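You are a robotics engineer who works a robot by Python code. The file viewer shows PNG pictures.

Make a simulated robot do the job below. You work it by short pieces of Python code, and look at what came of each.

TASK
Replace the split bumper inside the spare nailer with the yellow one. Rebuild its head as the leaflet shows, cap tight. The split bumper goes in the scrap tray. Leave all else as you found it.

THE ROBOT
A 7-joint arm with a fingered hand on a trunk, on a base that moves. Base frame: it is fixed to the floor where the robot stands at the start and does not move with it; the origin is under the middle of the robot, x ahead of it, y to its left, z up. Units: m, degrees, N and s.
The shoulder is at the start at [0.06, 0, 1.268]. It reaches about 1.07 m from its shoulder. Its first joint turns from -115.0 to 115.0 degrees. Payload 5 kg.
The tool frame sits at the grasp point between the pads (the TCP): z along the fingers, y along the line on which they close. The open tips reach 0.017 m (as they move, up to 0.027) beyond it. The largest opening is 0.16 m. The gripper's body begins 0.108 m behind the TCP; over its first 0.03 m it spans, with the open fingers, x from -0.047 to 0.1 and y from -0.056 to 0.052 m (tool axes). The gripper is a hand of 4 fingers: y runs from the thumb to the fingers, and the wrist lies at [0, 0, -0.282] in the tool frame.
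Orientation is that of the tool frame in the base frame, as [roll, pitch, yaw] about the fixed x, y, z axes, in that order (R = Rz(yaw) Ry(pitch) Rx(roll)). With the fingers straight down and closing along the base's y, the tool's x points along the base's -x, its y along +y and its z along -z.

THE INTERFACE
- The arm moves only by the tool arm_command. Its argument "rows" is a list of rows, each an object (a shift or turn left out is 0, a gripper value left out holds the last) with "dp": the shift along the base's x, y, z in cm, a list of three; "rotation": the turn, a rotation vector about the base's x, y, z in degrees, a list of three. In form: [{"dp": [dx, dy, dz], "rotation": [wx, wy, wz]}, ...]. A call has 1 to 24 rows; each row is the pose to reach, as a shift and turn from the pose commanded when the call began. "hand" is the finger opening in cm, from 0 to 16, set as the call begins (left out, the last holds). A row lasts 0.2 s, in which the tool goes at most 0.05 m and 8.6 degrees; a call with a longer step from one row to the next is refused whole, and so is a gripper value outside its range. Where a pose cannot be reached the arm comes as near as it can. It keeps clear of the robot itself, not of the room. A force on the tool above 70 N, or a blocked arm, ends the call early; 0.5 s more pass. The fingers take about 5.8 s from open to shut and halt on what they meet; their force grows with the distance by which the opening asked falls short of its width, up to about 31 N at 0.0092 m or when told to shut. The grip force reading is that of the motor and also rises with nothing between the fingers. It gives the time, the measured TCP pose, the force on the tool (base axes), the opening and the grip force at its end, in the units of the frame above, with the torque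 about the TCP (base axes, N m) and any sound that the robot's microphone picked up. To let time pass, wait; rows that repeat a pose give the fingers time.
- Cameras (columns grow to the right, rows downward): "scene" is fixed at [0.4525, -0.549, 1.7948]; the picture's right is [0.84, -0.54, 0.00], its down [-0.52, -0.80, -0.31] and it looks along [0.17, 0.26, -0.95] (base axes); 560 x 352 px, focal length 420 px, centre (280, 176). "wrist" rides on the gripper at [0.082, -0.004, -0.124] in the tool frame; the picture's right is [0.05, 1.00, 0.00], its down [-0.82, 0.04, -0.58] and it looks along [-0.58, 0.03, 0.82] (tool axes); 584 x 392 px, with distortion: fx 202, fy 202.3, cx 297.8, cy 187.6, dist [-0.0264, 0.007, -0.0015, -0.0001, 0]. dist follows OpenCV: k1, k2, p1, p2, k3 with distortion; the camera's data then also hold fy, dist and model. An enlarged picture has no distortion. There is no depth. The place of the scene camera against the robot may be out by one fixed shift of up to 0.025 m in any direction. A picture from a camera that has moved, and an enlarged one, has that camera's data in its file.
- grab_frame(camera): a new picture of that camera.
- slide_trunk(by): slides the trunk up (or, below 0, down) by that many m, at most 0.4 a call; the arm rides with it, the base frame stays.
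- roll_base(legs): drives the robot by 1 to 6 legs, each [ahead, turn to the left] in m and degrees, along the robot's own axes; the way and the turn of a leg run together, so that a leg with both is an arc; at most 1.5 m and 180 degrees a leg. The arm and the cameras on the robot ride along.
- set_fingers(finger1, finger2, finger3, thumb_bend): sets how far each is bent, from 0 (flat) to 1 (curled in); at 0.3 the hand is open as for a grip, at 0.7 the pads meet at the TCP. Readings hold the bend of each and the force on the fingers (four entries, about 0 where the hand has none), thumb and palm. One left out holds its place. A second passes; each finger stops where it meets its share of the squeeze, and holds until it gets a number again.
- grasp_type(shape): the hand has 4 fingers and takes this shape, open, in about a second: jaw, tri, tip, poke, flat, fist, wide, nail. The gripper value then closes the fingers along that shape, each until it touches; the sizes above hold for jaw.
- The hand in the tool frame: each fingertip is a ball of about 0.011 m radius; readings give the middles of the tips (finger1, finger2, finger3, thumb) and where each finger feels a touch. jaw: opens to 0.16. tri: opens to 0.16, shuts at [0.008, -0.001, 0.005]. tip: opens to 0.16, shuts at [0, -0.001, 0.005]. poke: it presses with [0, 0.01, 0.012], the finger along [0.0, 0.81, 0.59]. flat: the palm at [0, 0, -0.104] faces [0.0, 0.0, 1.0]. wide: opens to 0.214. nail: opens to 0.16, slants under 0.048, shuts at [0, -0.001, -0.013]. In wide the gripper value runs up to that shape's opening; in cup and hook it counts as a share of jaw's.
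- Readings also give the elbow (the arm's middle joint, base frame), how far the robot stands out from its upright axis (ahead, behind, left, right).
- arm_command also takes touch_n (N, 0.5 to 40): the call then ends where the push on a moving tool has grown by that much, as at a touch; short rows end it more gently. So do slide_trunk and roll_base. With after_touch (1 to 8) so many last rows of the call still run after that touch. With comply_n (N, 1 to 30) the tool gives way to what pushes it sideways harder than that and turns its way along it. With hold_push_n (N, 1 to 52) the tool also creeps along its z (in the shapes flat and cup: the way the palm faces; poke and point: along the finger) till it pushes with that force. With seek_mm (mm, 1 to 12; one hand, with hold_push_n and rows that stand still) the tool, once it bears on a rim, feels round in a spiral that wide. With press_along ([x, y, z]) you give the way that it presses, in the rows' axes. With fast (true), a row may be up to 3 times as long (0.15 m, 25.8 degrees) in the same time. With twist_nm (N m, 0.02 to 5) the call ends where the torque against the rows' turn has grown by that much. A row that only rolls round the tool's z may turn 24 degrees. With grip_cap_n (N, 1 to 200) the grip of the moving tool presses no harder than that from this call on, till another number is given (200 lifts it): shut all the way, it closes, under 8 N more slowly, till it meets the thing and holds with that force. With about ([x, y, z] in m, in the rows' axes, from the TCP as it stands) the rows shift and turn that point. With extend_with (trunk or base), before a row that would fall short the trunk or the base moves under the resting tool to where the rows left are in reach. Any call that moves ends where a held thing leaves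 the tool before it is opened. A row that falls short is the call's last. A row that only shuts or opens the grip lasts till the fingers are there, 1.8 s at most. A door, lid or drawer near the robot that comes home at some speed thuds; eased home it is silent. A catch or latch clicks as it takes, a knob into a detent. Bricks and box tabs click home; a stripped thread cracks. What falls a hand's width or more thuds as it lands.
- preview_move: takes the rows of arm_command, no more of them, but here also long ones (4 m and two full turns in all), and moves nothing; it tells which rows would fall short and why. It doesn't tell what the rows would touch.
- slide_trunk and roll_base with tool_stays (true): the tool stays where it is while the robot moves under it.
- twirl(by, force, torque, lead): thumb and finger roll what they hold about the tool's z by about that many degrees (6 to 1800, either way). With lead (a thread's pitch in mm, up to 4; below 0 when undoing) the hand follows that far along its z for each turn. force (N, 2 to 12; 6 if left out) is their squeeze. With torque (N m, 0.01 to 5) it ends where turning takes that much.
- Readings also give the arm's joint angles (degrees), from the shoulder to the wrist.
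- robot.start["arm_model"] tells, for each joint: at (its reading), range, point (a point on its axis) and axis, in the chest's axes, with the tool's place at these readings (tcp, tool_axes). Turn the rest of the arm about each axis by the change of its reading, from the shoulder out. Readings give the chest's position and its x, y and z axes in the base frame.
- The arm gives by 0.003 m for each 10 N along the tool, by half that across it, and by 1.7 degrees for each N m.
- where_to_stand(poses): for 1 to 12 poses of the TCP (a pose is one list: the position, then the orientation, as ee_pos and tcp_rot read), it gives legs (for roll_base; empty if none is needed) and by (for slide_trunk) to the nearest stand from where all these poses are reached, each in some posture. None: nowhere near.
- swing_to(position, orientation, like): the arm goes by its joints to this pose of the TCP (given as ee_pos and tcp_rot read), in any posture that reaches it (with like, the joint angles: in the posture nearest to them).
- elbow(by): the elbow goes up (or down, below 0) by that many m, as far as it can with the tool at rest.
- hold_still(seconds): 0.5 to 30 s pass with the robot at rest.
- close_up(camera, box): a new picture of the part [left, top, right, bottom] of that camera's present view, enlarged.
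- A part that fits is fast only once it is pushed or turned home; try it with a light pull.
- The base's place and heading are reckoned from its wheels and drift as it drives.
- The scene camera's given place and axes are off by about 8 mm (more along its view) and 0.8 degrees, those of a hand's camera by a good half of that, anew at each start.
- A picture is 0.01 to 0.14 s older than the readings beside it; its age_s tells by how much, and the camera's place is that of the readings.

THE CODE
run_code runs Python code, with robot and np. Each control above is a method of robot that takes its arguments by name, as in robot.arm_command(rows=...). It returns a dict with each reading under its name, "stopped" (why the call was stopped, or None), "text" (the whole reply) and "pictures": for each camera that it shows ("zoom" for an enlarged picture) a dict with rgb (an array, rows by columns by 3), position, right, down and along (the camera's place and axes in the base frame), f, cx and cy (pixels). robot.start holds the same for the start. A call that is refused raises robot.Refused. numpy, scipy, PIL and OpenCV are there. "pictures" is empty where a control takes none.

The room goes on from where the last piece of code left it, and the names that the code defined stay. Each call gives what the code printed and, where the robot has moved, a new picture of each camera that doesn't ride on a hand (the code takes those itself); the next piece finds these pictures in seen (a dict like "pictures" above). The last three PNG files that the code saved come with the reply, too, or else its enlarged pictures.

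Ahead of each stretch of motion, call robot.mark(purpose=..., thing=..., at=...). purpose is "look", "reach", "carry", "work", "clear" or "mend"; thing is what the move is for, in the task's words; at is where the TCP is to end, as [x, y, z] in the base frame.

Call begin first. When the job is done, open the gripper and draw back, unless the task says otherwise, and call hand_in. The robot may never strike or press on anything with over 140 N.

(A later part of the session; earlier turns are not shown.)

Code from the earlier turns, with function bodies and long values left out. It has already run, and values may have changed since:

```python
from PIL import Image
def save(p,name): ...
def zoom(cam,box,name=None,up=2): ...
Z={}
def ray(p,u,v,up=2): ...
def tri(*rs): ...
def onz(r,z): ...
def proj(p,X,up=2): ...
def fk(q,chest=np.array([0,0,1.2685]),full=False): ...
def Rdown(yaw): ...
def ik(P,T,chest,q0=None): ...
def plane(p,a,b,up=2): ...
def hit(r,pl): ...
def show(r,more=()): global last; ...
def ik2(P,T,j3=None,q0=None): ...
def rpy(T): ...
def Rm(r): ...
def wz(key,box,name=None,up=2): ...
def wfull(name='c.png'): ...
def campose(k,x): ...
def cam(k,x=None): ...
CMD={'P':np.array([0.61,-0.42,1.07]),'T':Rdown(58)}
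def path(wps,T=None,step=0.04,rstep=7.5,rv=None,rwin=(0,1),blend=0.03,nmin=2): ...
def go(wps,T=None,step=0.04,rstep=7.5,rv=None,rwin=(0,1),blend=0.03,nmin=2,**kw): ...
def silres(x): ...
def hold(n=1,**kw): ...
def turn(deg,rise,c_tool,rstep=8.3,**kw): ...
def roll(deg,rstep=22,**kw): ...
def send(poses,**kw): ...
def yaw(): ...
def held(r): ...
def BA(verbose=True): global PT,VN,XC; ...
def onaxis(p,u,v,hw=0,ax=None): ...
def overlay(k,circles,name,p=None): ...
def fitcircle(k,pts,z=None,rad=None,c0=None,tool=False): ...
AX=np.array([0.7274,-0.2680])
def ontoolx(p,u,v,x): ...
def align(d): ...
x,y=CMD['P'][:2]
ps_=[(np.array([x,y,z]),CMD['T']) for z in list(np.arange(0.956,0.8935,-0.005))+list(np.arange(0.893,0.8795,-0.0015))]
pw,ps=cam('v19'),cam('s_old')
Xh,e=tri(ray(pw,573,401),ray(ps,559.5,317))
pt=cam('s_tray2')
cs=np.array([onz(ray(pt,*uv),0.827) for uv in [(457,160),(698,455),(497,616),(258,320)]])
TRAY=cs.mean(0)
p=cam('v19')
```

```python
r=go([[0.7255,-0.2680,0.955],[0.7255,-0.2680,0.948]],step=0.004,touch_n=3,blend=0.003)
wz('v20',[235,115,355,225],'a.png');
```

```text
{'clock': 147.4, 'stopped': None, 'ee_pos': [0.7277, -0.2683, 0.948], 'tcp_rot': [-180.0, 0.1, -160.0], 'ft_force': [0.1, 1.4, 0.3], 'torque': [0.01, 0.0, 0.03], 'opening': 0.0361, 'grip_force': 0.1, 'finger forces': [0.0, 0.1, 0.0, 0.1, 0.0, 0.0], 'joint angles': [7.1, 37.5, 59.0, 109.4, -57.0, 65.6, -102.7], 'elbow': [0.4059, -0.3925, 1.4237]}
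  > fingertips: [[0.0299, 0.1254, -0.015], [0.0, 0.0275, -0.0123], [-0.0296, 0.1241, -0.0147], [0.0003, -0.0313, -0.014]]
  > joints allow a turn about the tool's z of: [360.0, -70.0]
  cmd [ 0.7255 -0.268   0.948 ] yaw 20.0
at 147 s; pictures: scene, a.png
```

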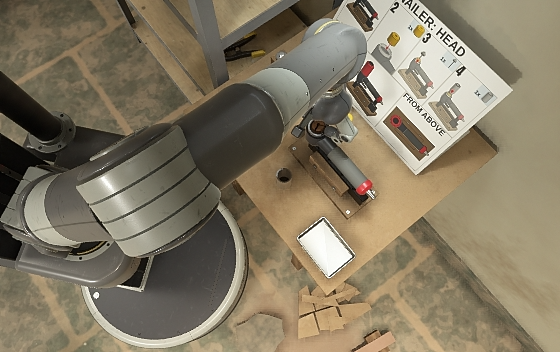

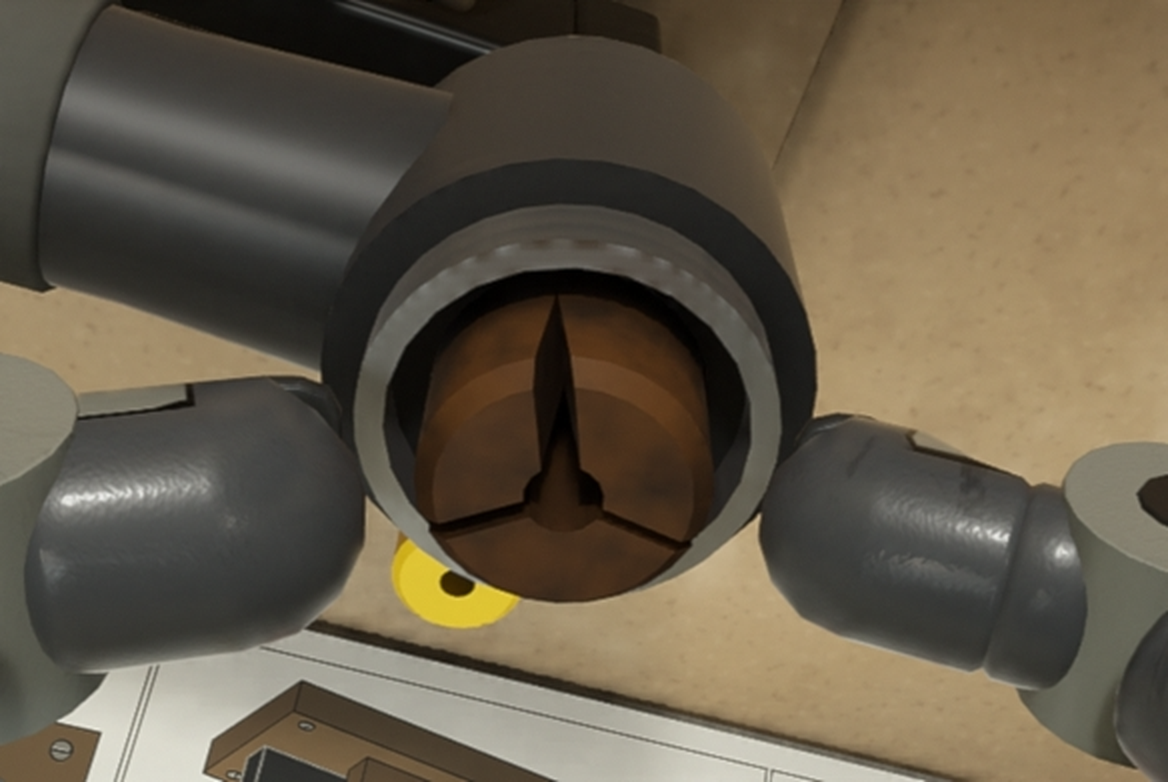

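```python
pw=cam('v20');print(onz(ray(pw,563,497),0.954)-pw['P'])
r=hold(2,hand=0,grip_cap_n=7.5)
robot.mark(purpose='carry',thing='split bumper',at=[TRAY[0],TRAY[1],0.82])
r=go([CMD['P']+[0,0,0.035]],step=0.005,touch_n=6)
wz('v21',[235,115,355,225],'a.png');Z['s15']=zoom('scene',[272,98,365,157],'c.png')
```

```text
[-0.0002 -0.0006  0.006 ]
{'clock': 149.1, 'stopped': None, 'ee_pos': [0.7271, -0.2685, 0.9487], 'tcp_rot': [-179.9, 0.2, -160.0], 'ft_force': [-0.1, -0.3, 3.0], 'torque': [-0.1, 0.0, 0.02], 'opening': 0.0203, 'grip_force': 7.5, 'finger forces': [0.0, 5.4, 0.1, 0.0, 6.3, 0.0], 'joint angles': [7.1, 37.4, 59.1, 109.4, -57.0, 65.7, -102.7], 'elbow': [0.4058, -0.3902, 1.4265]}
  > mean force: [0.02, -0.02, 0.95]
  > fingertips: [[0.0296, 0.1063, -0.0009], [0.0002, 0.0188, -0.0128], [-0.0297, 0.106, -0.0018], [0.0003, -0.0253, -0.0138]]
  > touch: [-, [0.0002, 0.0115, -0.0089], -, [0.0009, -0.0164, -0.0035]]
  > joints allow a turn about the tool's z of: [360.0, -70.0]
  cmd [ 0.7255 -0.268   0.948 ] yaw 20.0
{'clock': 151.2, 'stopped': None, 'ee_pos': [0.7275, -0.2671, 0.9827], 'tcp_rot': [-180.0, 0.2, -160.0], 'ft_force': [-0.6, 0.4, 0.0], 'torque': [0.01, -0.01, -0.03], 'opening': 0.0189, 'grip_force': 7.5, 'finger forces': [0.0, 5.5, 0.0, 0.1, 5.7, 0.0], 'joint angles': [8.8, 34.5, 61.4, 107.8, -54.6, 69.6, -106.6], 'elbow': [0.3906, -0.3816, 1.4391]}
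  > fingertips: [[0.0299, 0.0946, 0.0044], [0.0002, 0.0188, -0.0128], [-0.0301, 0.0934, 0.0036], [0.0004, -0.0243, -0.0128]]
  > touch: [-, [-0.0001, 0.0107, -0.006], -, [0.0009, -0.0172, -0.0031]]
  > joints allow a turn about the tool's z of: [310.0, -70.0]
  cmd [ 0.7255 -0.268   0.983 ] yaw 20.0
at 151 s; pictures: scene, a.png, c.png
```

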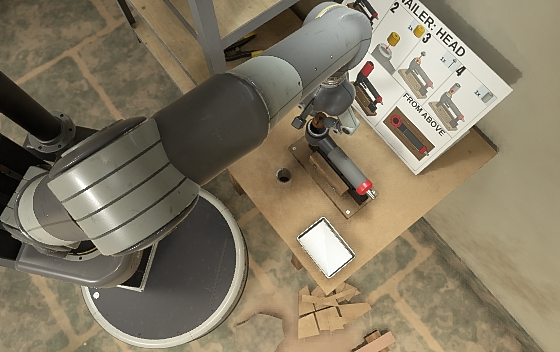

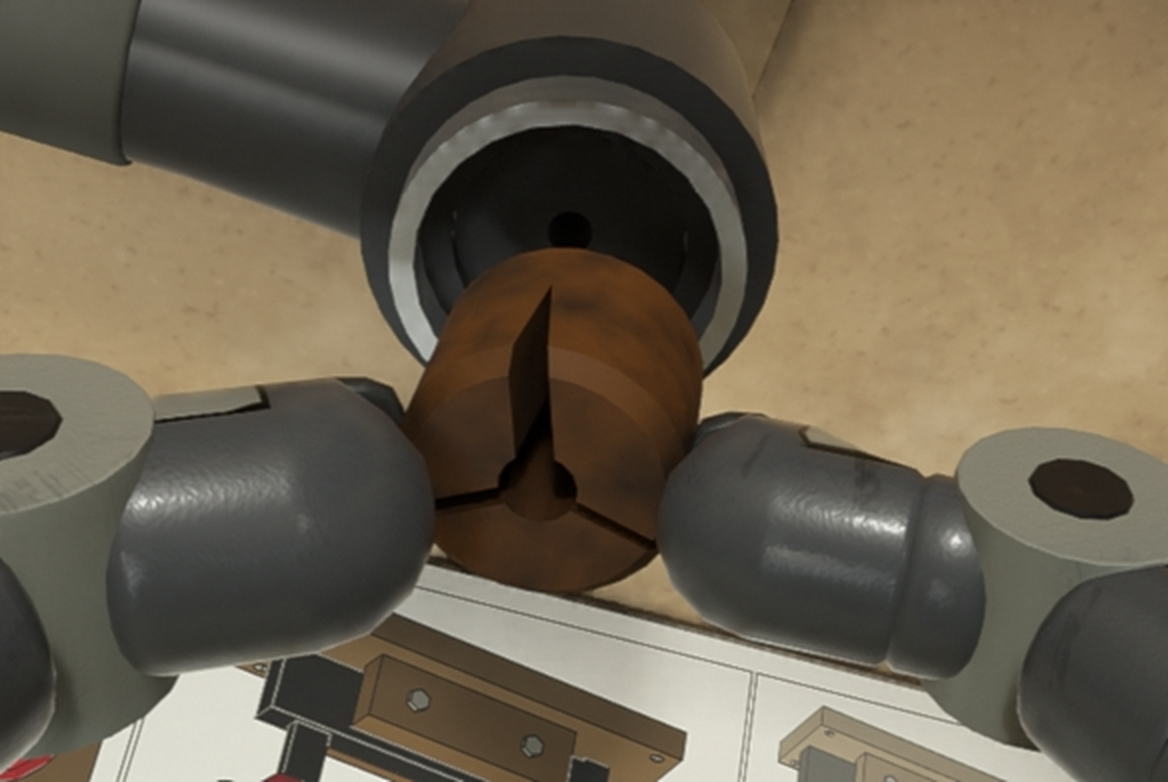

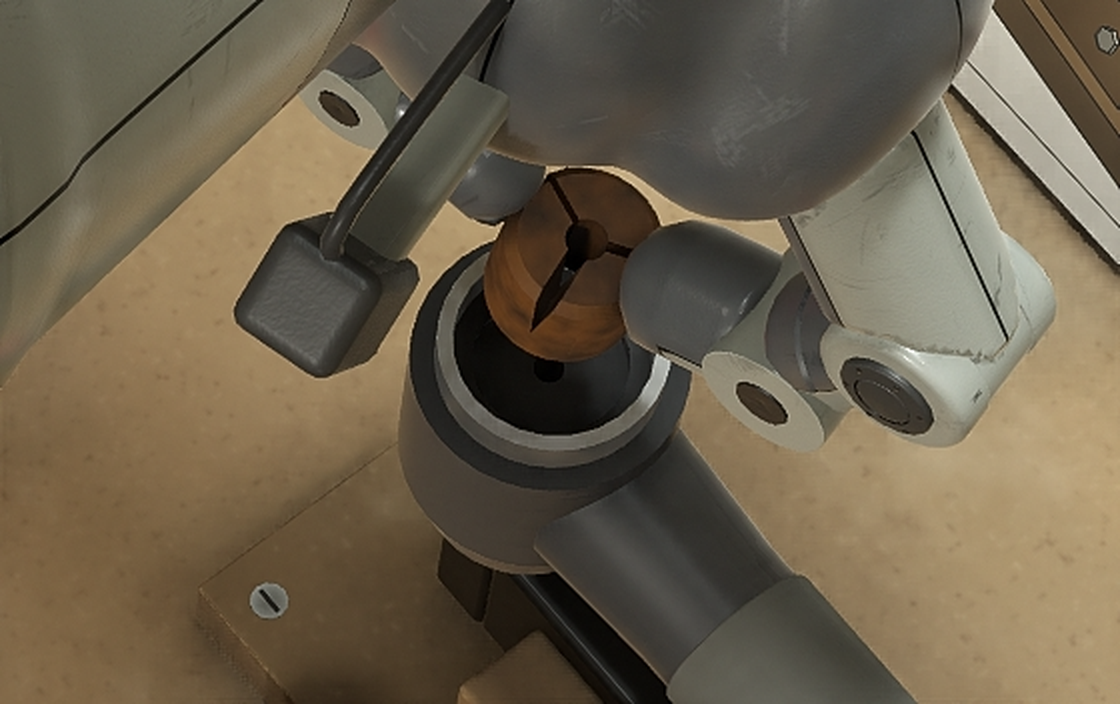

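```python
tx,ty=TRAY[0]+0.001,TRAY[1]+0.001
r=go([[0.70,-0.32,0.985],[tx,ty,0.96],[tx,ty,0.842]],Rdown(5),step=0.025,blend=0.06)
if not r['stopped']:
    r=go([[tx,ty,0.823]],step=0.003,touch_n=2.2)
wz('v22',[170,90,420,250],'a.png');Z['s16']=zoom('scene',[272,98,365,157],'c.png')
```

```text
{'clock': 155.0, 'stopped': None, 'ee_pos': [0.6117, -0.4896, 0.8414], 'tcp_rot': [-179.9, 0.0, -175.0], 'ft_force': [0.5, -0.4, 0.1], 'torque': [0.01, 0.03, 0.0], 'opening': 0.0188, 'grip_force': 7.9, 'finger forces': [0.0, 5.5, 0.1, 0.0, 5.9, 0.1], 'joint angles': [29.6, 42.6, 47.7, 116.9, -61.2, 49.3, -104.0], 'elbow': [0.3267, -0.4758, 1.3961]}
  > fingertips: [[0.0299, 0.0946, 0.0044], [0.0002, 0.0188, -0.0128], [-0.0301, 0.0934, 0.0036], [-0.0008, -0.0255, -0.0143]]
  > touch: [-, [-0.0002, 0.0101, -0.007], -, [0.0008, -0.0161, -0.0023]]
  > joints allow a turn about the tool's z of: [360.0, -70.0]
  cmd [ 0.6107 -0.4887  0.842 ] yaw 5.0
{'clock': 156.9, 'stopped': None, 'ee_pos': [0.6111, -0.4886, 0.8237], 'tcp_rot': [-179.9, 0.0, -175.0], 'ft_force': [0.1, 0.2, -0.2], 'torque': [-0.01, 0.01, 0.0], 'opening': 0.0188, 'grip_force': 7.5, 'finger forces': [0.1, 5.5, 0.0, 0.0, 6.0, 0.0], 'joint angles': [28.2, 44.4, 45.7, 116.8, -62.7, 47.3, -102.0], 'elbow': [0.335, -0.4834, 1.3882]}
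  > fingertips: [[0.0299, 0.0946, 0.0044], [0.0002, 0.0188, -0.0128], [-0.0301, 0.0934, 0.0036], [-0.0008, -0.0255, -0.0143]]
  > touch: [-, [0.0001, 0.0102, -0.0074], -, [0.0008, -0.0156, -0.0026]]
  > joints allow a turn about the tool's z of: [360.0, -70.0]
  cmd [ 0.6107 -0.4887  0.823 ] yaw 5.0
at 157 s; pictures: scene, a.png, c.png
```

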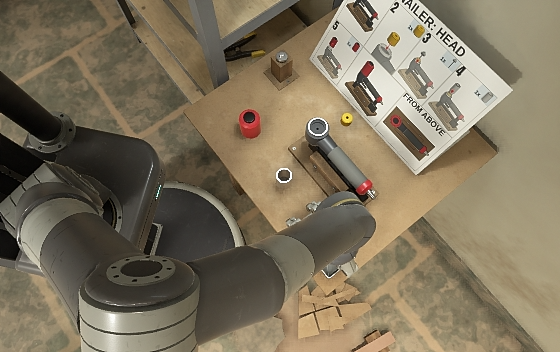

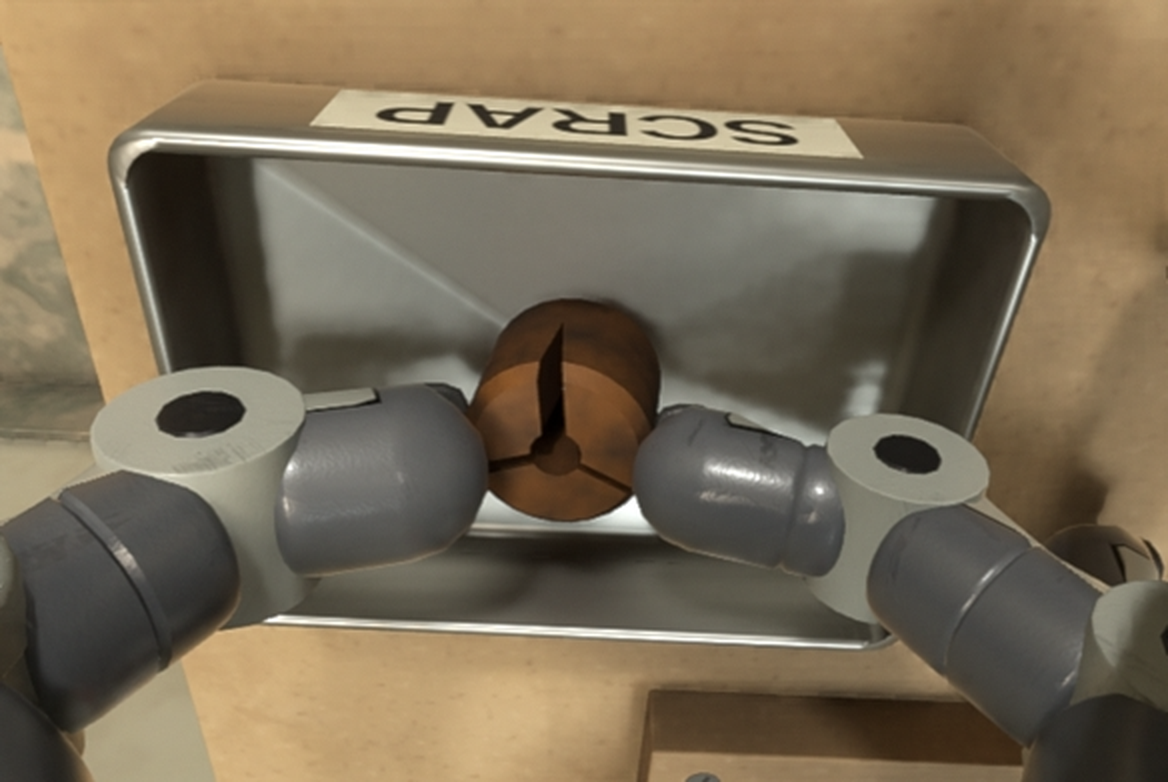

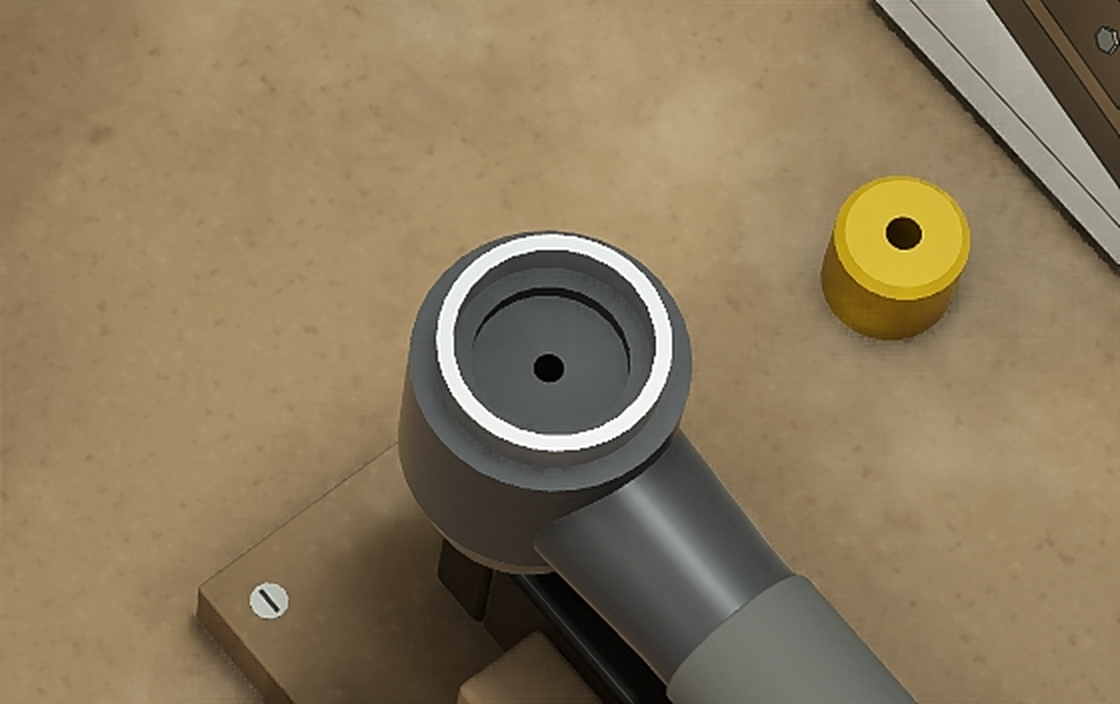

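```python
ps=cam('s16');print('bore',onaxis(ps,549,368,15),'pocket',onaxis(ps,551,360,80),'neck in',onaxis(ps,555,343,101))
robot.mark(purpose='clear',thing='split bumper',at=[tx,ty,0.88])
r=hold(1,hand=3.4)
wz('t',[170,90,420,250],'b.png')
YEL=np.array([0.8439,-0.2491,0.8213])
robot.mark(purpose='reach',thing='yellow bumper',at=[YEL[0],YEL[1],0.817])
r=go([[tx,ty,0.975],[0.8425,YEL[1],0.985],[0.8425,YEL[1],0.85]],Rdown(32),step=0.035,rwin=(0.2,0.8),blend=0.06)
wz('v23',[170,90,420,270],'a.png');Z['s17']=zoom('scene',[300,50,440,160],'c.png')
```

```text
bore (array([ 0.7275, -0.2681,  0.9305]), 0.0028) pocket (array([ 0.7275, -0.2681,  0.9341]), 0.015) neck in (array([ 0.7275, -0.2681,  0.9419]), 0.0188)
{'clock': 158.4, 'stopped': None, 'ee_pos': [0.6112, -0.4885, 0.8238], 'tcp_rot': [-179.9, 0.0, -175.0], 'ft_force': [-0.3, -0.2, -0.2], 'torque': [-0.01, -0.01, 0.0], 'opening': 0.0335, 'grip_force': 0.0, 'finger forces': [0.0, 0.0, 0.0, 0.0, 0.1, 0.0], 'joint angles': [28.2, 44.3, 45.7, 116.8, -62.7, 47.3, -102.0], 'elbow': [0.3361, -0.4845, 1.3861]}
  > mean force: [-0.28, -0.11, 0.11]
  > fingertips: [[0.03, 0.1237, -0.014], [0.001, 0.0274, -0.0105], [-0.0298, 0.1245, -0.0154], [0.0005, -0.0293, -0.0139]]
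  > joints allow a turn about the tool's z of: [360.0, -70.0]
  cmd [ 0.6107 -0.4887  0.823 ] yaw 5.0
{'clock': 162.5, 'stopped': None, 'ee_pos': [0.8434, -0.2495, 0.8489], 'tcp_rot': [180.0, 0.0, -148.0], 'ft_force': [-0.5, 0.4, 0.4], 'torque': [-0.01, -0.02, -0.01], 'opening': 0.0336, 'grip_force': 0.2, 'finger forces': [0.0, 0.1, 0.0, 0.0, 0.0, 0.0], 'joint angles': [-9.8, 58.1, 49.8, 86.6, -68.2, 69.4, -113.6], 'elbow': [0.52, -0.3829, 1.3131]}
  > fingertips: [[0.03, 0.1244, -0.0147], [0.001, 0.0274, -0.0105], [-0.03, 0.1228, -0.0132], [0.0005, -0.0293, -0.0139]]
  > joints allow a turn about the tool's z of: [360.0, -60.0]
  cmd [ 0.8425 -0.2491  0.85  ] yaw 32.0
at 162 s; pictures: scene, b.png, a.png, c.png
```

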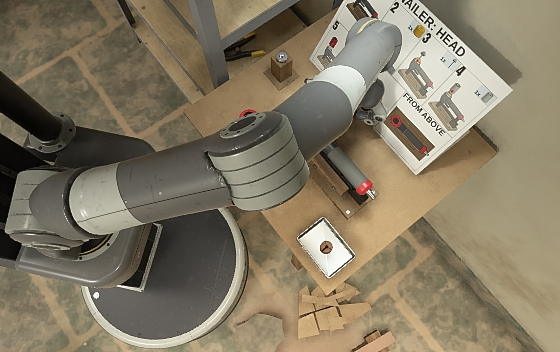

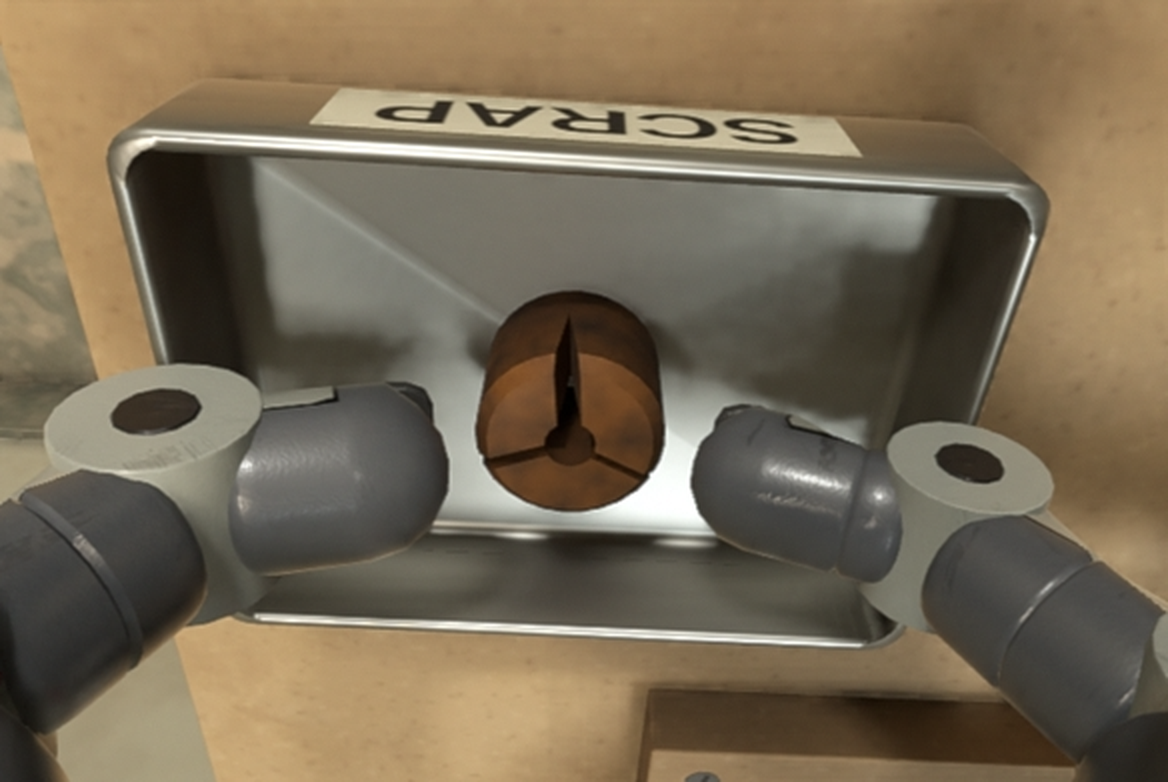

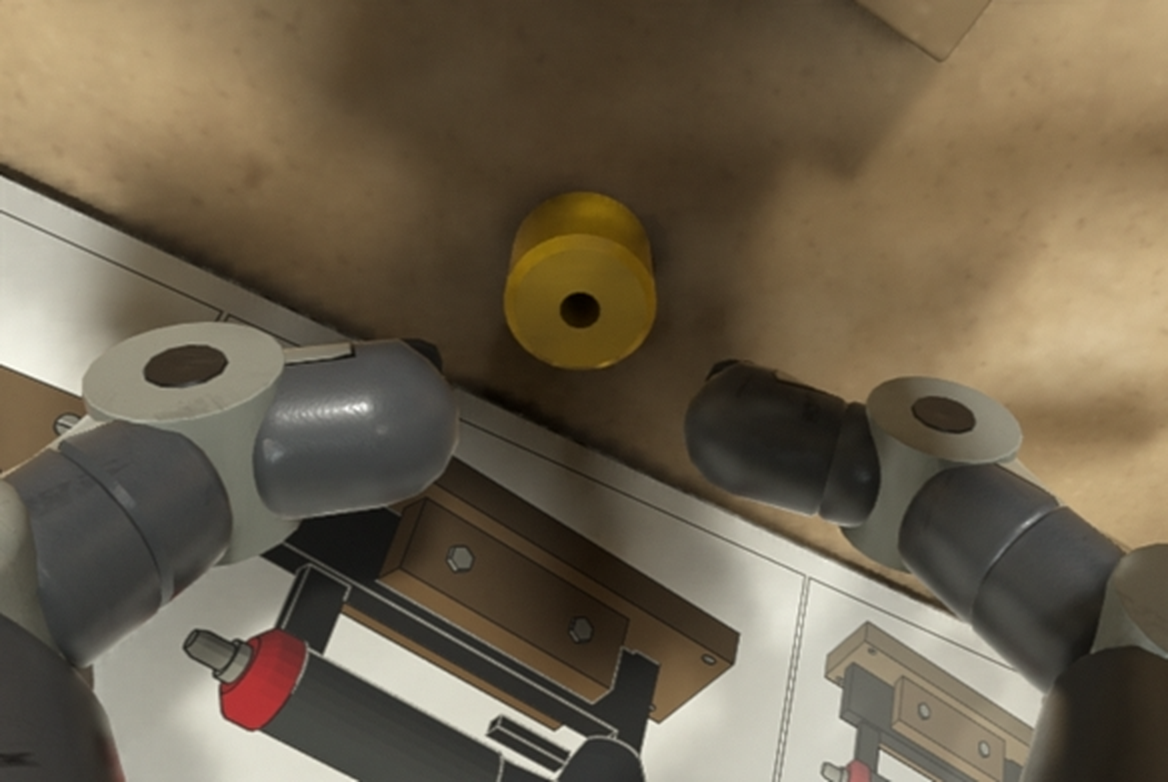

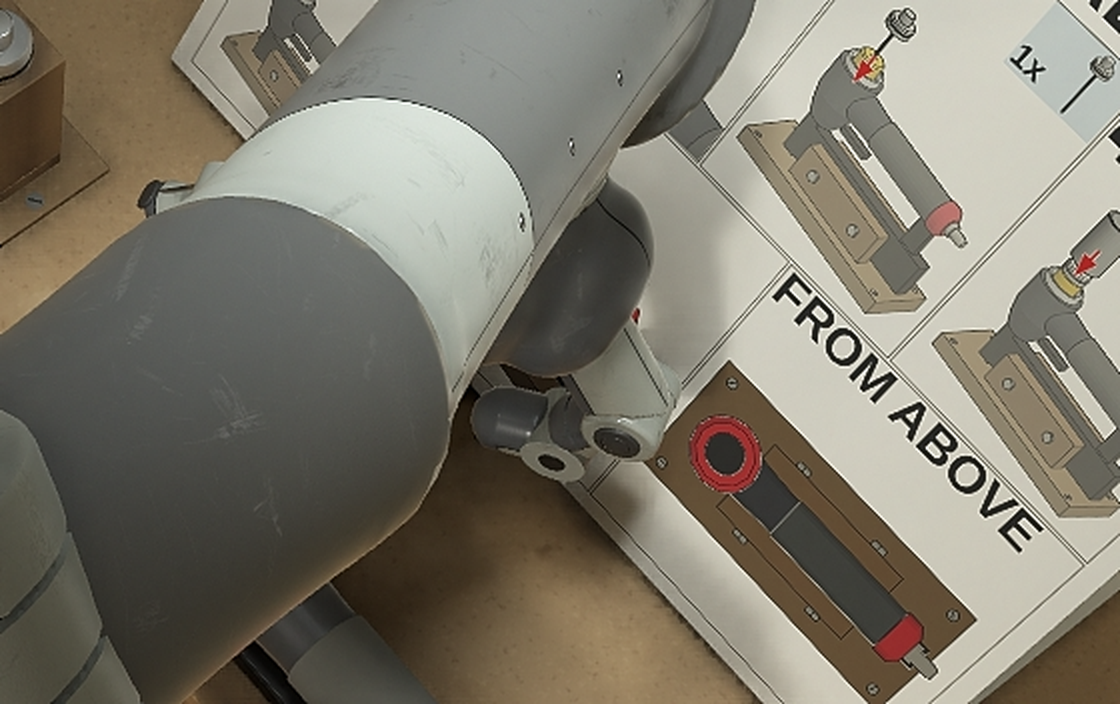

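```python
pw=cam('v23');ps=cam('s_cap')
print('leaf bolt',tri(ray(pw,459,558),ray(ps,992,73)),'leaf line',tri(ray(pw,226,315),ray(cam('s17'),592,496)),'foot',onz(ray(pw,200,272),0.799))
print('nozzle',tri(ray(pw,195,640),ray(cam('s_hand2'),1118,270)))
print('yel',tri(ray(pw,580,310),ray(cam('s16'),904,233)),onz(ray(pw,580,310),0.8213)-pw['P'])
print('thumb joint',ontoolx(pw,185,366,0.013),ontoolx(pw,83,388,0.012))
wz('v24',[255,120,335,180],'a.png');
```

```text
leaf bolt (array([ 0.9028, -0.24  ,  0.8336]), [0.0008, 0.0008]) leaf line (array([ 0.8936, -0.3059,  0.8075]), [0.0002, 0.0002]) foot [ 0.8932 -0.3149  0.799 ]
nozzle (array([ 0.9198, -0.2797,  0.8648]), [0.0015, 0.0015])
yel (array([ 0.8452, -0.2487,  0.8193]), [0.0006, 0.0006]) [ 0.0006 -0.0004 -0.0276]
thumb joint [ 0.013  -0.0544 -0.0189] [ 0.012  -0.066  -0.0238]
at 162 s; pictures: a.png
```

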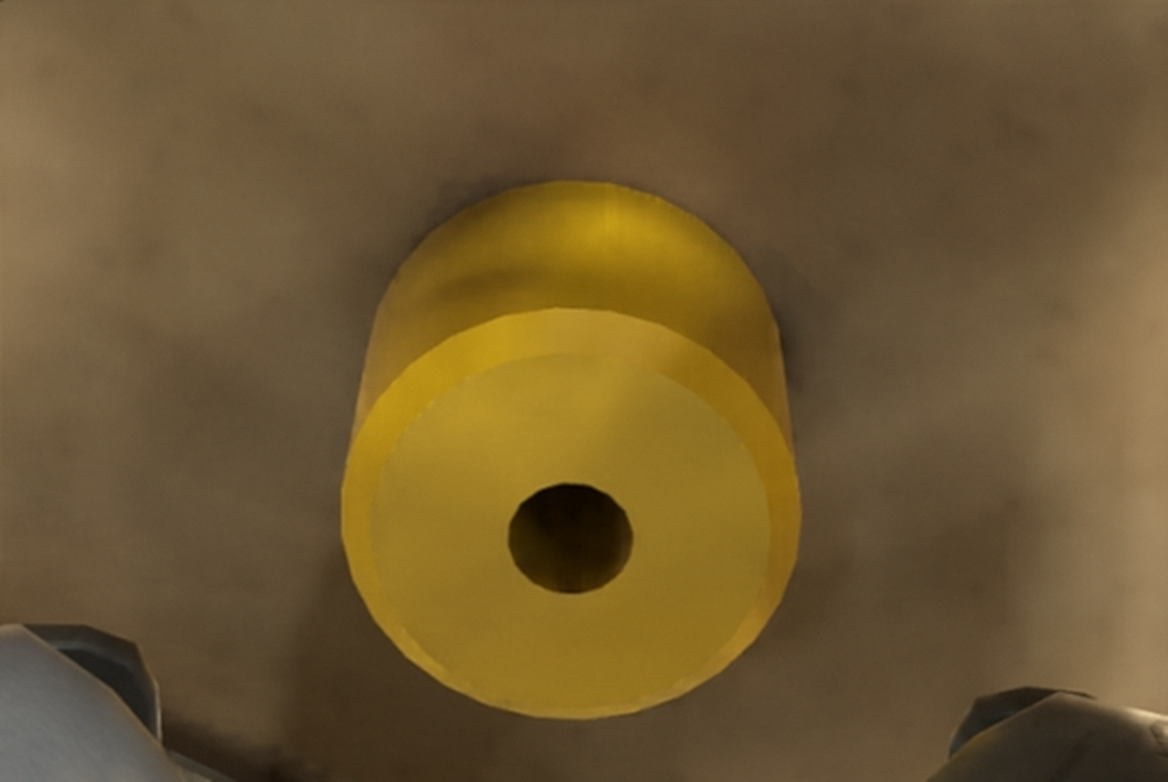

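```python
print('old',fitcircle('v20',[(416,478),(713,483),(570,357),(565,602)],z=0.9522))
for rad in (0.0142,0.0143,0.0145):print(fitcircle('v24',[(341,510),(802,513),(573,307),(570,719)],rad=rad,c0=0.82))
print(fitcircle('v24',[(341,510),(802,513),(573,307),(570,719)],z=0.8195))
r=go([[0.8428,-0.2489,0.8172]],step=0.005,touch_n=3)
wz('v25',[235,115,355,225],'a.png');
```

```text
old {'c': array([ 0.7275, -0.2688,  0.9522]), 'r': 0.0144, 'rms': 1e-05, 'rel': array([-0.0002, -0.0005,  0.0042])}
{'c': array([ 0.8421, -0.2511,  0.8238]), 'r': 0.0142, 'rms': 0.0, 'rel': array([-0.0013, -0.0016, -0.0251])}
{'c': array([ 0.8425, -0.2508,  0.8227]), 'r': 0.0143, 'rms': 0.0, 'rel': array([-0.0009, -0.0013, -0.0262])}
{'c': array([ 0.8434, -0.2502,  0.8207]), 'r': 0.0145, 'rms': 0.0, 'rel': array([ 0.    , -0.0007, -0.0282])}
{'c': array([ 0.844 , -0.2498,  0.8195]), 'r': 0.0146, 'rms': 0.0, 'rel': array([ 0.0006, -0.0003, -0.0294])}
{'clock': 164.4, 'stopped': None, 'ee_pos': [0.8449, -0.2492, 0.8175], 'tcp_rot': [179.9, 0.0, -148.0], 'ft_force': [1.3, 0.4, 0.3], 'torque': [0.01, 0.0, -0.02], 'opening': 0.0336, 'grip_force': 0.0, 'finger forces': [0.0, 0.1, 0.1, 0.1, 0.1, 0.0], 'joint angles': [-10.9, 60.7, 48.1, 86.3, -69.1, 66.5, -111.6], 'elbow': [0.5304, -0.389, 1.2981]}
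  > fingertips: [[0.03, 0.1244, -0.0147], [0.001, 0.0274, -0.0105], [-0.03, 0.1228, -0.0132], [0.0005, -0.0293, -0.0139]]
  > joints allow a turn about the tool's z of: [360.0, -60.0]
  cmd [ 0.8428 -0.2489  0.8172] yaw 32.0
at 164 s; pictures: scene, a.png
```

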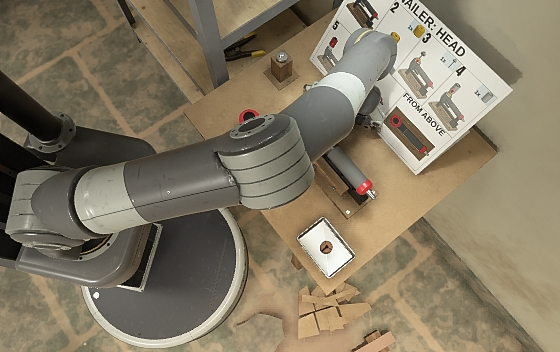

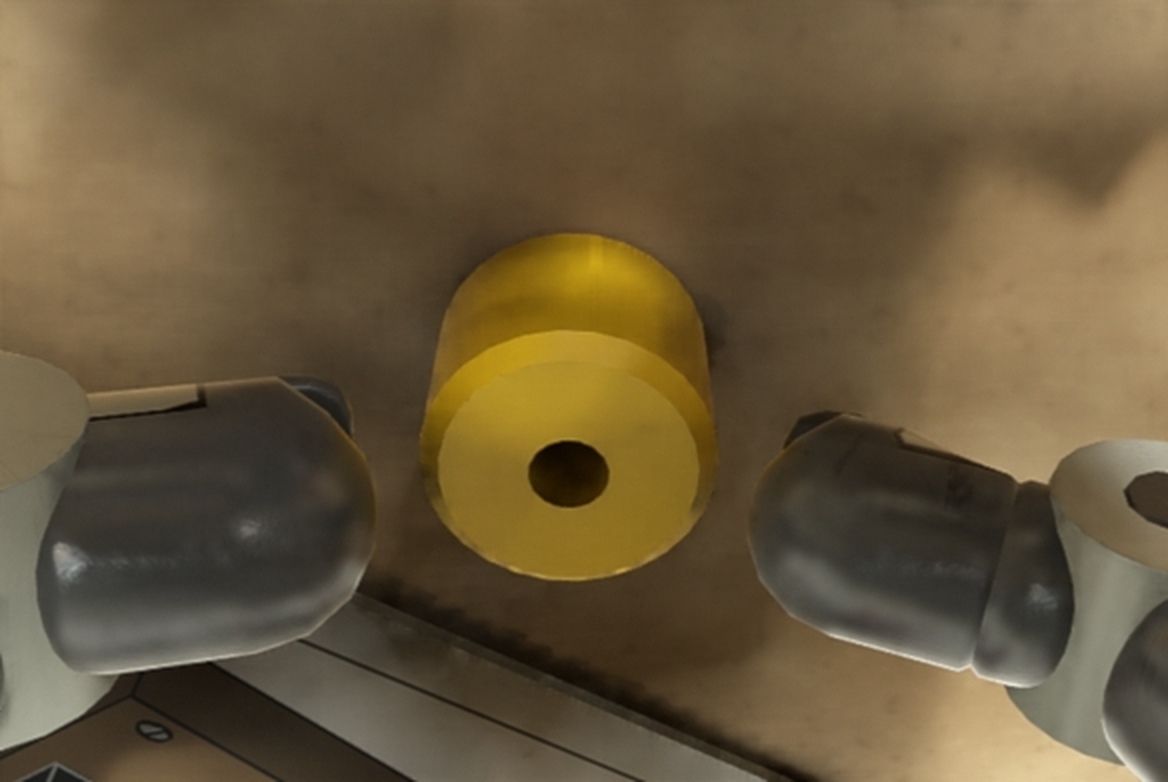

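```python
pts=[(420,453),(717,458),(572,330),(568,581)]
for rad in (0.0144,0.0145,0.0146):
    f=fitcircle('v25',pts,rad=rad,c0=0.82);print(f,(cam('v25')['T'].T@f['rel']).round(4))
    f=fitcircle('v20',[(416,478),(713,483),(570,357),(565,602)],rad=rad,c0=0.95);print('   old',(cam('v20')['T'].T@f['rel']).round(4))
```

```text
{'c': array([ 0.8433, -0.2494,  0.8223]), 'r': 0.0144, 'rms': 9e-05, 'rel': array([-0.0016, -0.0002,  0.0048])} [ 0.0015  0.0007 -0.0048]
   old [ 0.0004 -0.0004 -0.0042]
{'c': array([ 0.8438, -0.2491,  0.8215]), 'r': 0.0145, 'rms': 9e-05, 'rel': array([-0.0011,  0.0001,  0.004 ])} [ 0.0009  0.0007 -0.004 ]
   old [-0.0002 -0.0004 -0.0034]
{'c': array([ 0.8442, -0.2488,  0.8207]), 'r': 0.0146, 'rms': 9e-05, 'rel': array([-0.0007,  0.0004,  0.0032])} [ 0.0004  0.0007 -0.0032]
   old [-0.0007 -0.0004 -0.0026]
at 164 s; pictures: none, as the robot has not moved
```

```python
r=hold(2,hand=0,grip_cap_n=7.5)
wz('v26',[235,115,355,225],'a.png');
```

```text
{'clock': 165.9, 'stopped': None, 'ee_pos': [0.8442, -0.2487, 0.8176], 'tcp_rot': [180.0, 0.0, -148.0], 'ft_force': [0.2, 0.6, 2.6], 'torque': [0.01, 0.0, -0.01], 'opening': 0.0216, 'grip_force': 4.9, 'finger forces': [0.1, 3.6, 0.0, 0.1, 3.6, 0.0], 'joint angles': [-10.9, 60.7, 48.1, 86.4, -69.1, 66.5, -111.6], 'elbow': [0.5304, -0.389, 1.2981]}
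  > mean force: [0.07, -0.05, 0.87]
  > fingertips: [[0.0298, 0.1084, -0.0024], [0.0003, 0.0198, -0.0122], [-0.03, 0.1115, -0.0043], [0.0005, -0.025, -0.0142]]
  > touch: [-, [0.0027, 0.0118, -0.005], -, [0.002, -0.0158, -0.005]]
  > joints allow a turn about the tool's z of: [360.0, -60.0]
  cmd [ 0.8428 -0.2489  0.8172] yaw 32.0
at 166 s; pictures: scene, a.png
```

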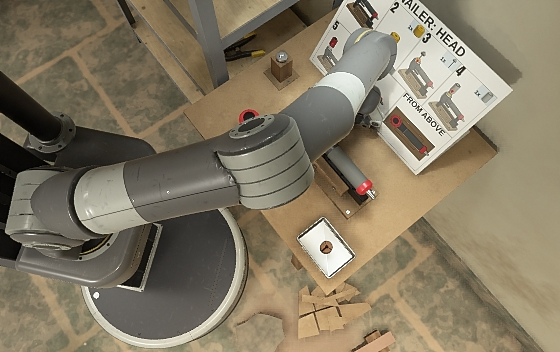

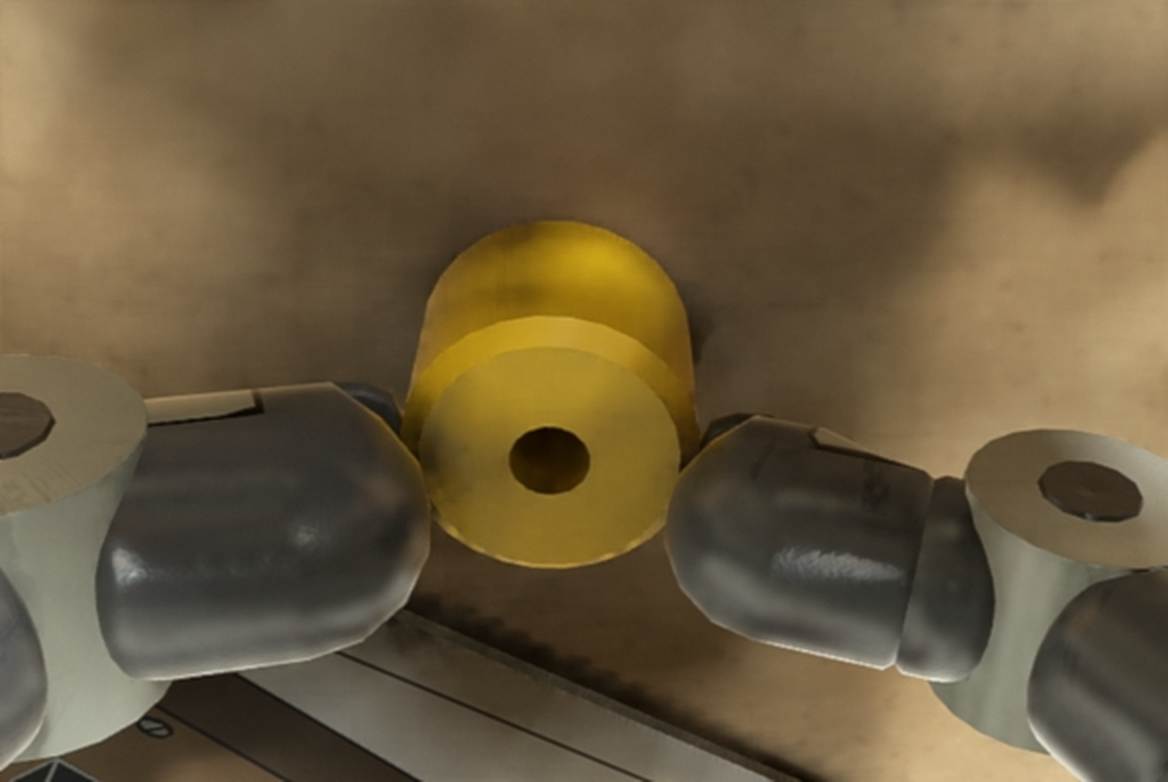

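```python
wz('v27',[235,115,355,225],'a.png');
```

```text
at 166 s; pictures: a.png
```

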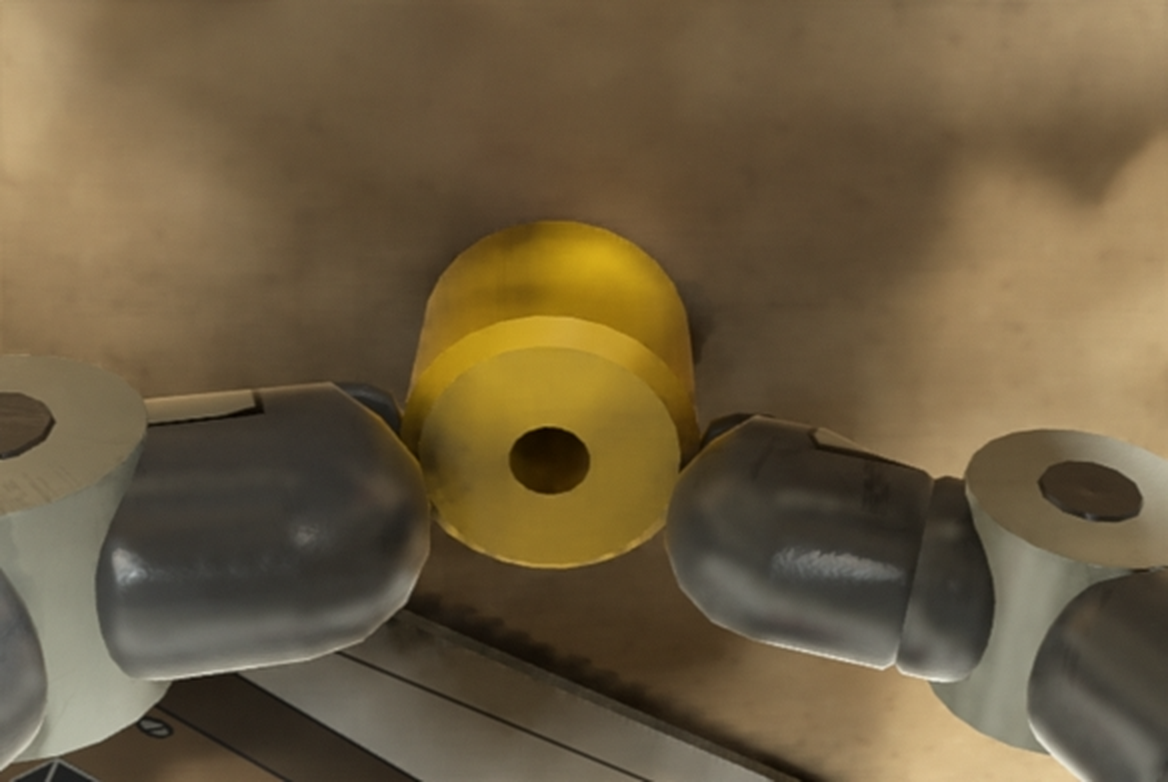

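```python
robot.mark(purpose='carry',thing='yellow bumper',at=[*AX,0.95])
r=go([CMD['P']+[0,0,0.008]],step=0.002,nmin=5)
wz('v27',[235,115,355,225],'a.png');
```

```text
{'clock': 167.5, 'stopped': None, 'ee_pos': [0.8443, -0.2493, 0.8258], 'tcp_rot': [179.9, 0.0, -148.0], 'ft_force': [-0.3, 0.5, 0.2], 'torque': [0.01, 0.02, -0.01], 'opening': 0.0201, 'grip_force': 3.4, 'finger forces': [0.0, 2.6, 0.0, 0.0, 2.7, 0.0], 'joint angles': [-10.7, 60.0, 48.4, 86.3, -68.7, 67.1, -112.2], 'elbow': [0.5294, -0.3854, 1.302]}
  > fingertips: [[0.0299, 0.1076, -0.0023], [0.0001, 0.0196, -0.011], [-0.0301, 0.1071, -0.002], [0.0005, -0.025, -0.0142]]
  > touch: [-, [0.0034, 0.0128, -0.0031], -, [0.0018, -0.0163, -0.0032]]
  > joints allow a turn about the tool's z of: [360.0, -60.0]
  cmd [ 0.8428 -0.2489  0.8252] yaw 32.0
at 168 s; pictures: scene, a.png
```

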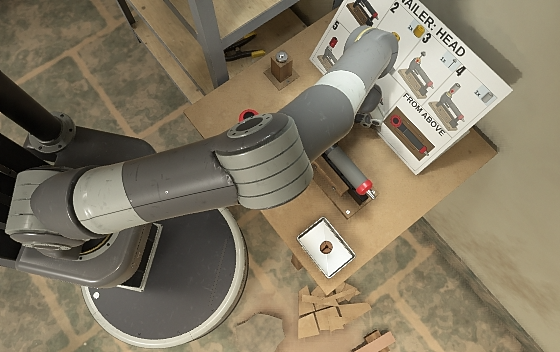

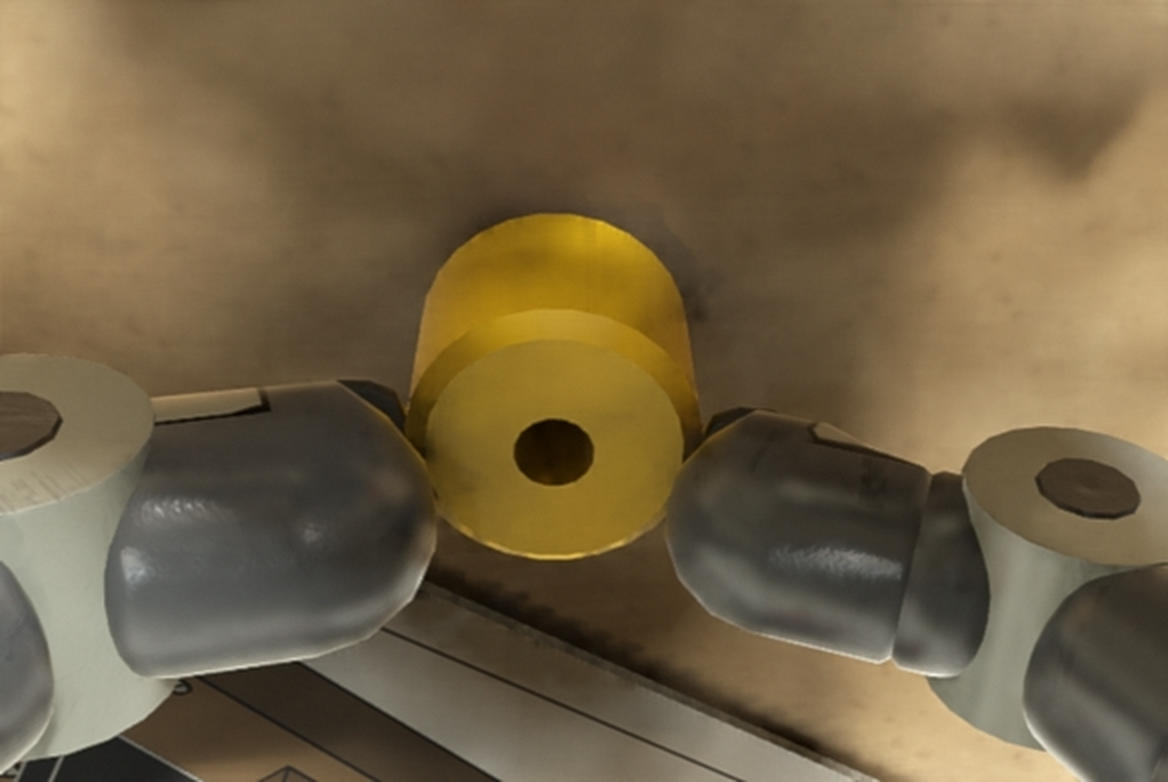

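```python
import cv2
def darkhole(p,c,rad=55):
    im=np.array(Image.fromarray(p['rgb']).resize((p['rgb'].shape[1]*2,p['rgb'].shape[0]*2),Image.LANCZOS)).astype(float)[...,0]
    yy,xx=np.mgrid[:im.shape[0],:im.shape[1]];m=np.hypot(xx-c[0],yy-c[1])<rad
    th=np.percentile(im[m],85)*0.65;k=m&(im<th);return np.array([xx[k].mean(),yy[k].mean(),k.sum()]).round(1)
h0=darkhole(Z['v27'],(554,452))
r=go([CMD['P']+[0,0,0.018]],step=0.004,nmin=5)
wz('v28',[235,115,355,225],'a.png');print(h0,darkhole(Z['v28'],(554,452)))
```

```text
{'clock': 169.0, 'stopped': None, 'ee_pos': [0.8426, -0.2488, 0.843], 'tcp_rot': [180.0, 0.0, -148.0], 'ft_force': [0.6, -0.1, 0.5], 'torque': [0.03, 0.01, -0.03], 'opening': 0.0201, 'grip_force': 3.2, 'finger forces': [0.0, 2.6, 0.1, 0.0, 2.6, 0.0], 'joint angles': [-10.3, 58.3, 49.0, 86.7, -67.8, 68.5, -113.2], 'elbow': [0.5232, -0.3833, 1.3094]}
  > fingertips: [[0.0299, 0.1088, -0.0027], [0.0001, 0.0196, -0.011], [-0.0304, 0.1078, -0.0025], [0.0005, -0.025, -0.0142]]
  > touch: [-, [0.0032, 0.0133, -0.004], -, [0.0023, -0.016, -0.0031]]
  > joints allow a turn about the tool's z of: [360.0, -60.0]
  cmd [ 0.8428 -0.2489  0.8432] yaw 32.0
[ 553.3  451.8 4197. ] [ 553.3  451.8 4213. ]
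at 169 s; pictures: scene, a.png
```

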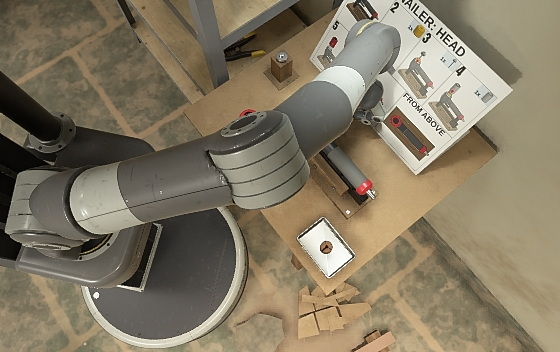

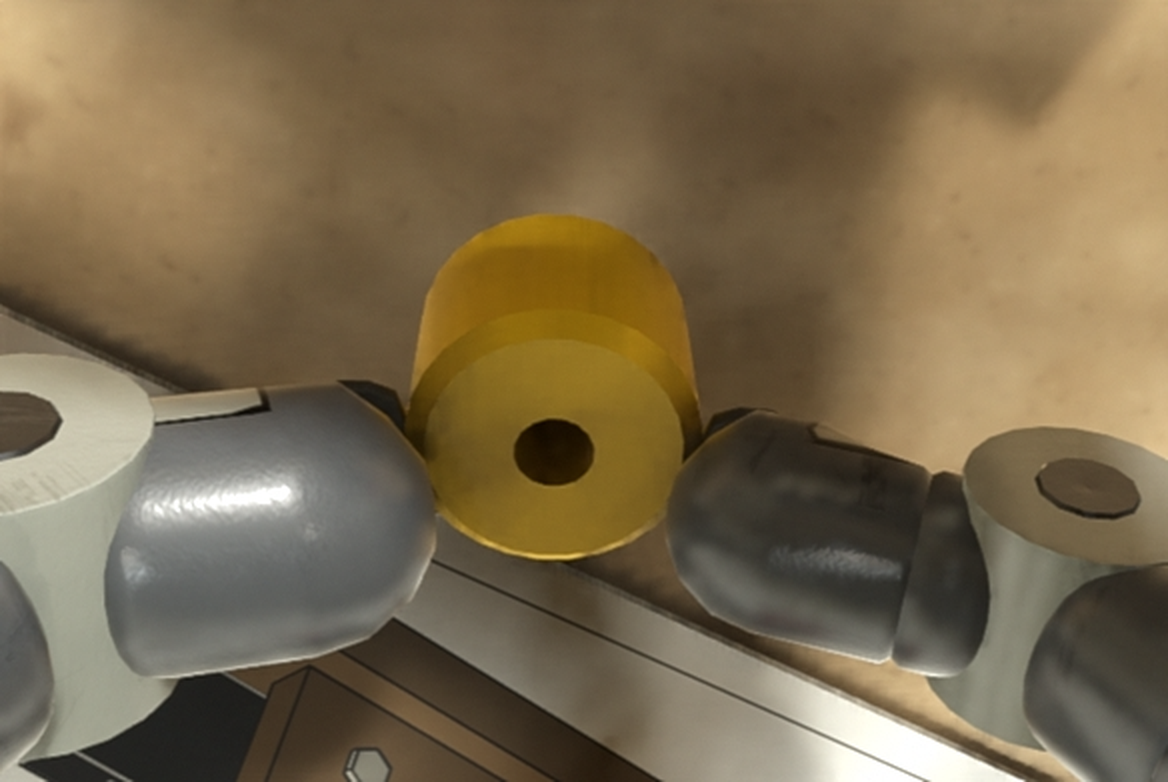

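```python
AX=np.array([0.7275,-0.2681])
r=go([[0.8428,-0.2489,0.985],[0.7302,-0.2667,0.987],[0.7302,-0.2667,0.967]],Rdown(8),step=0.02,rwin=(0.3,0.9),blend=0.05)
wz('v29',[235,105,355,205],'a.png');Z['s18']=zoom('scene',[272,98,365,157],'c.png')
```

```text
{'clock': 172.2, 'stopped': None, 'ee_pos': [0.7304, -0.2664, 0.9664], 'tcp_rot': [179.7, -0.1, -172.3], 'ft_force': [-0.1, 1.1, 0.1], 'torque': [0.0, -0.04, 0.0], 'opening': 0.0198, 'grip_force': 3.5, 'finger forces': [0.1, 3.0, 0.1, 0.0, 3.0, 0.0], 'joint angles': [6.8, 35.6, 58.9, 107.8, -54.3, 67.7, -93.5], 'elbow': [0.3972, -0.3855, 1.4306]}
  > fingertips: [[0.0315, 0.1075, -0.0027], [0.0001, 0.0186, -0.0106], [-0.0304, 0.1078, -0.0025], [0.0005, -0.025, -0.0142]]
  > touch: [-, [0.0029, 0.0131, -0.0018], -, [0.0023, -0.0161, -0.0028]]
  > joints allow a turn about the tool's z of: [290.0, -80.0]
  cmd [ 0.7302 -0.2667  0.967 ] yaw 8.0
at 172 s; pictures: scene, a.png, c.png
```

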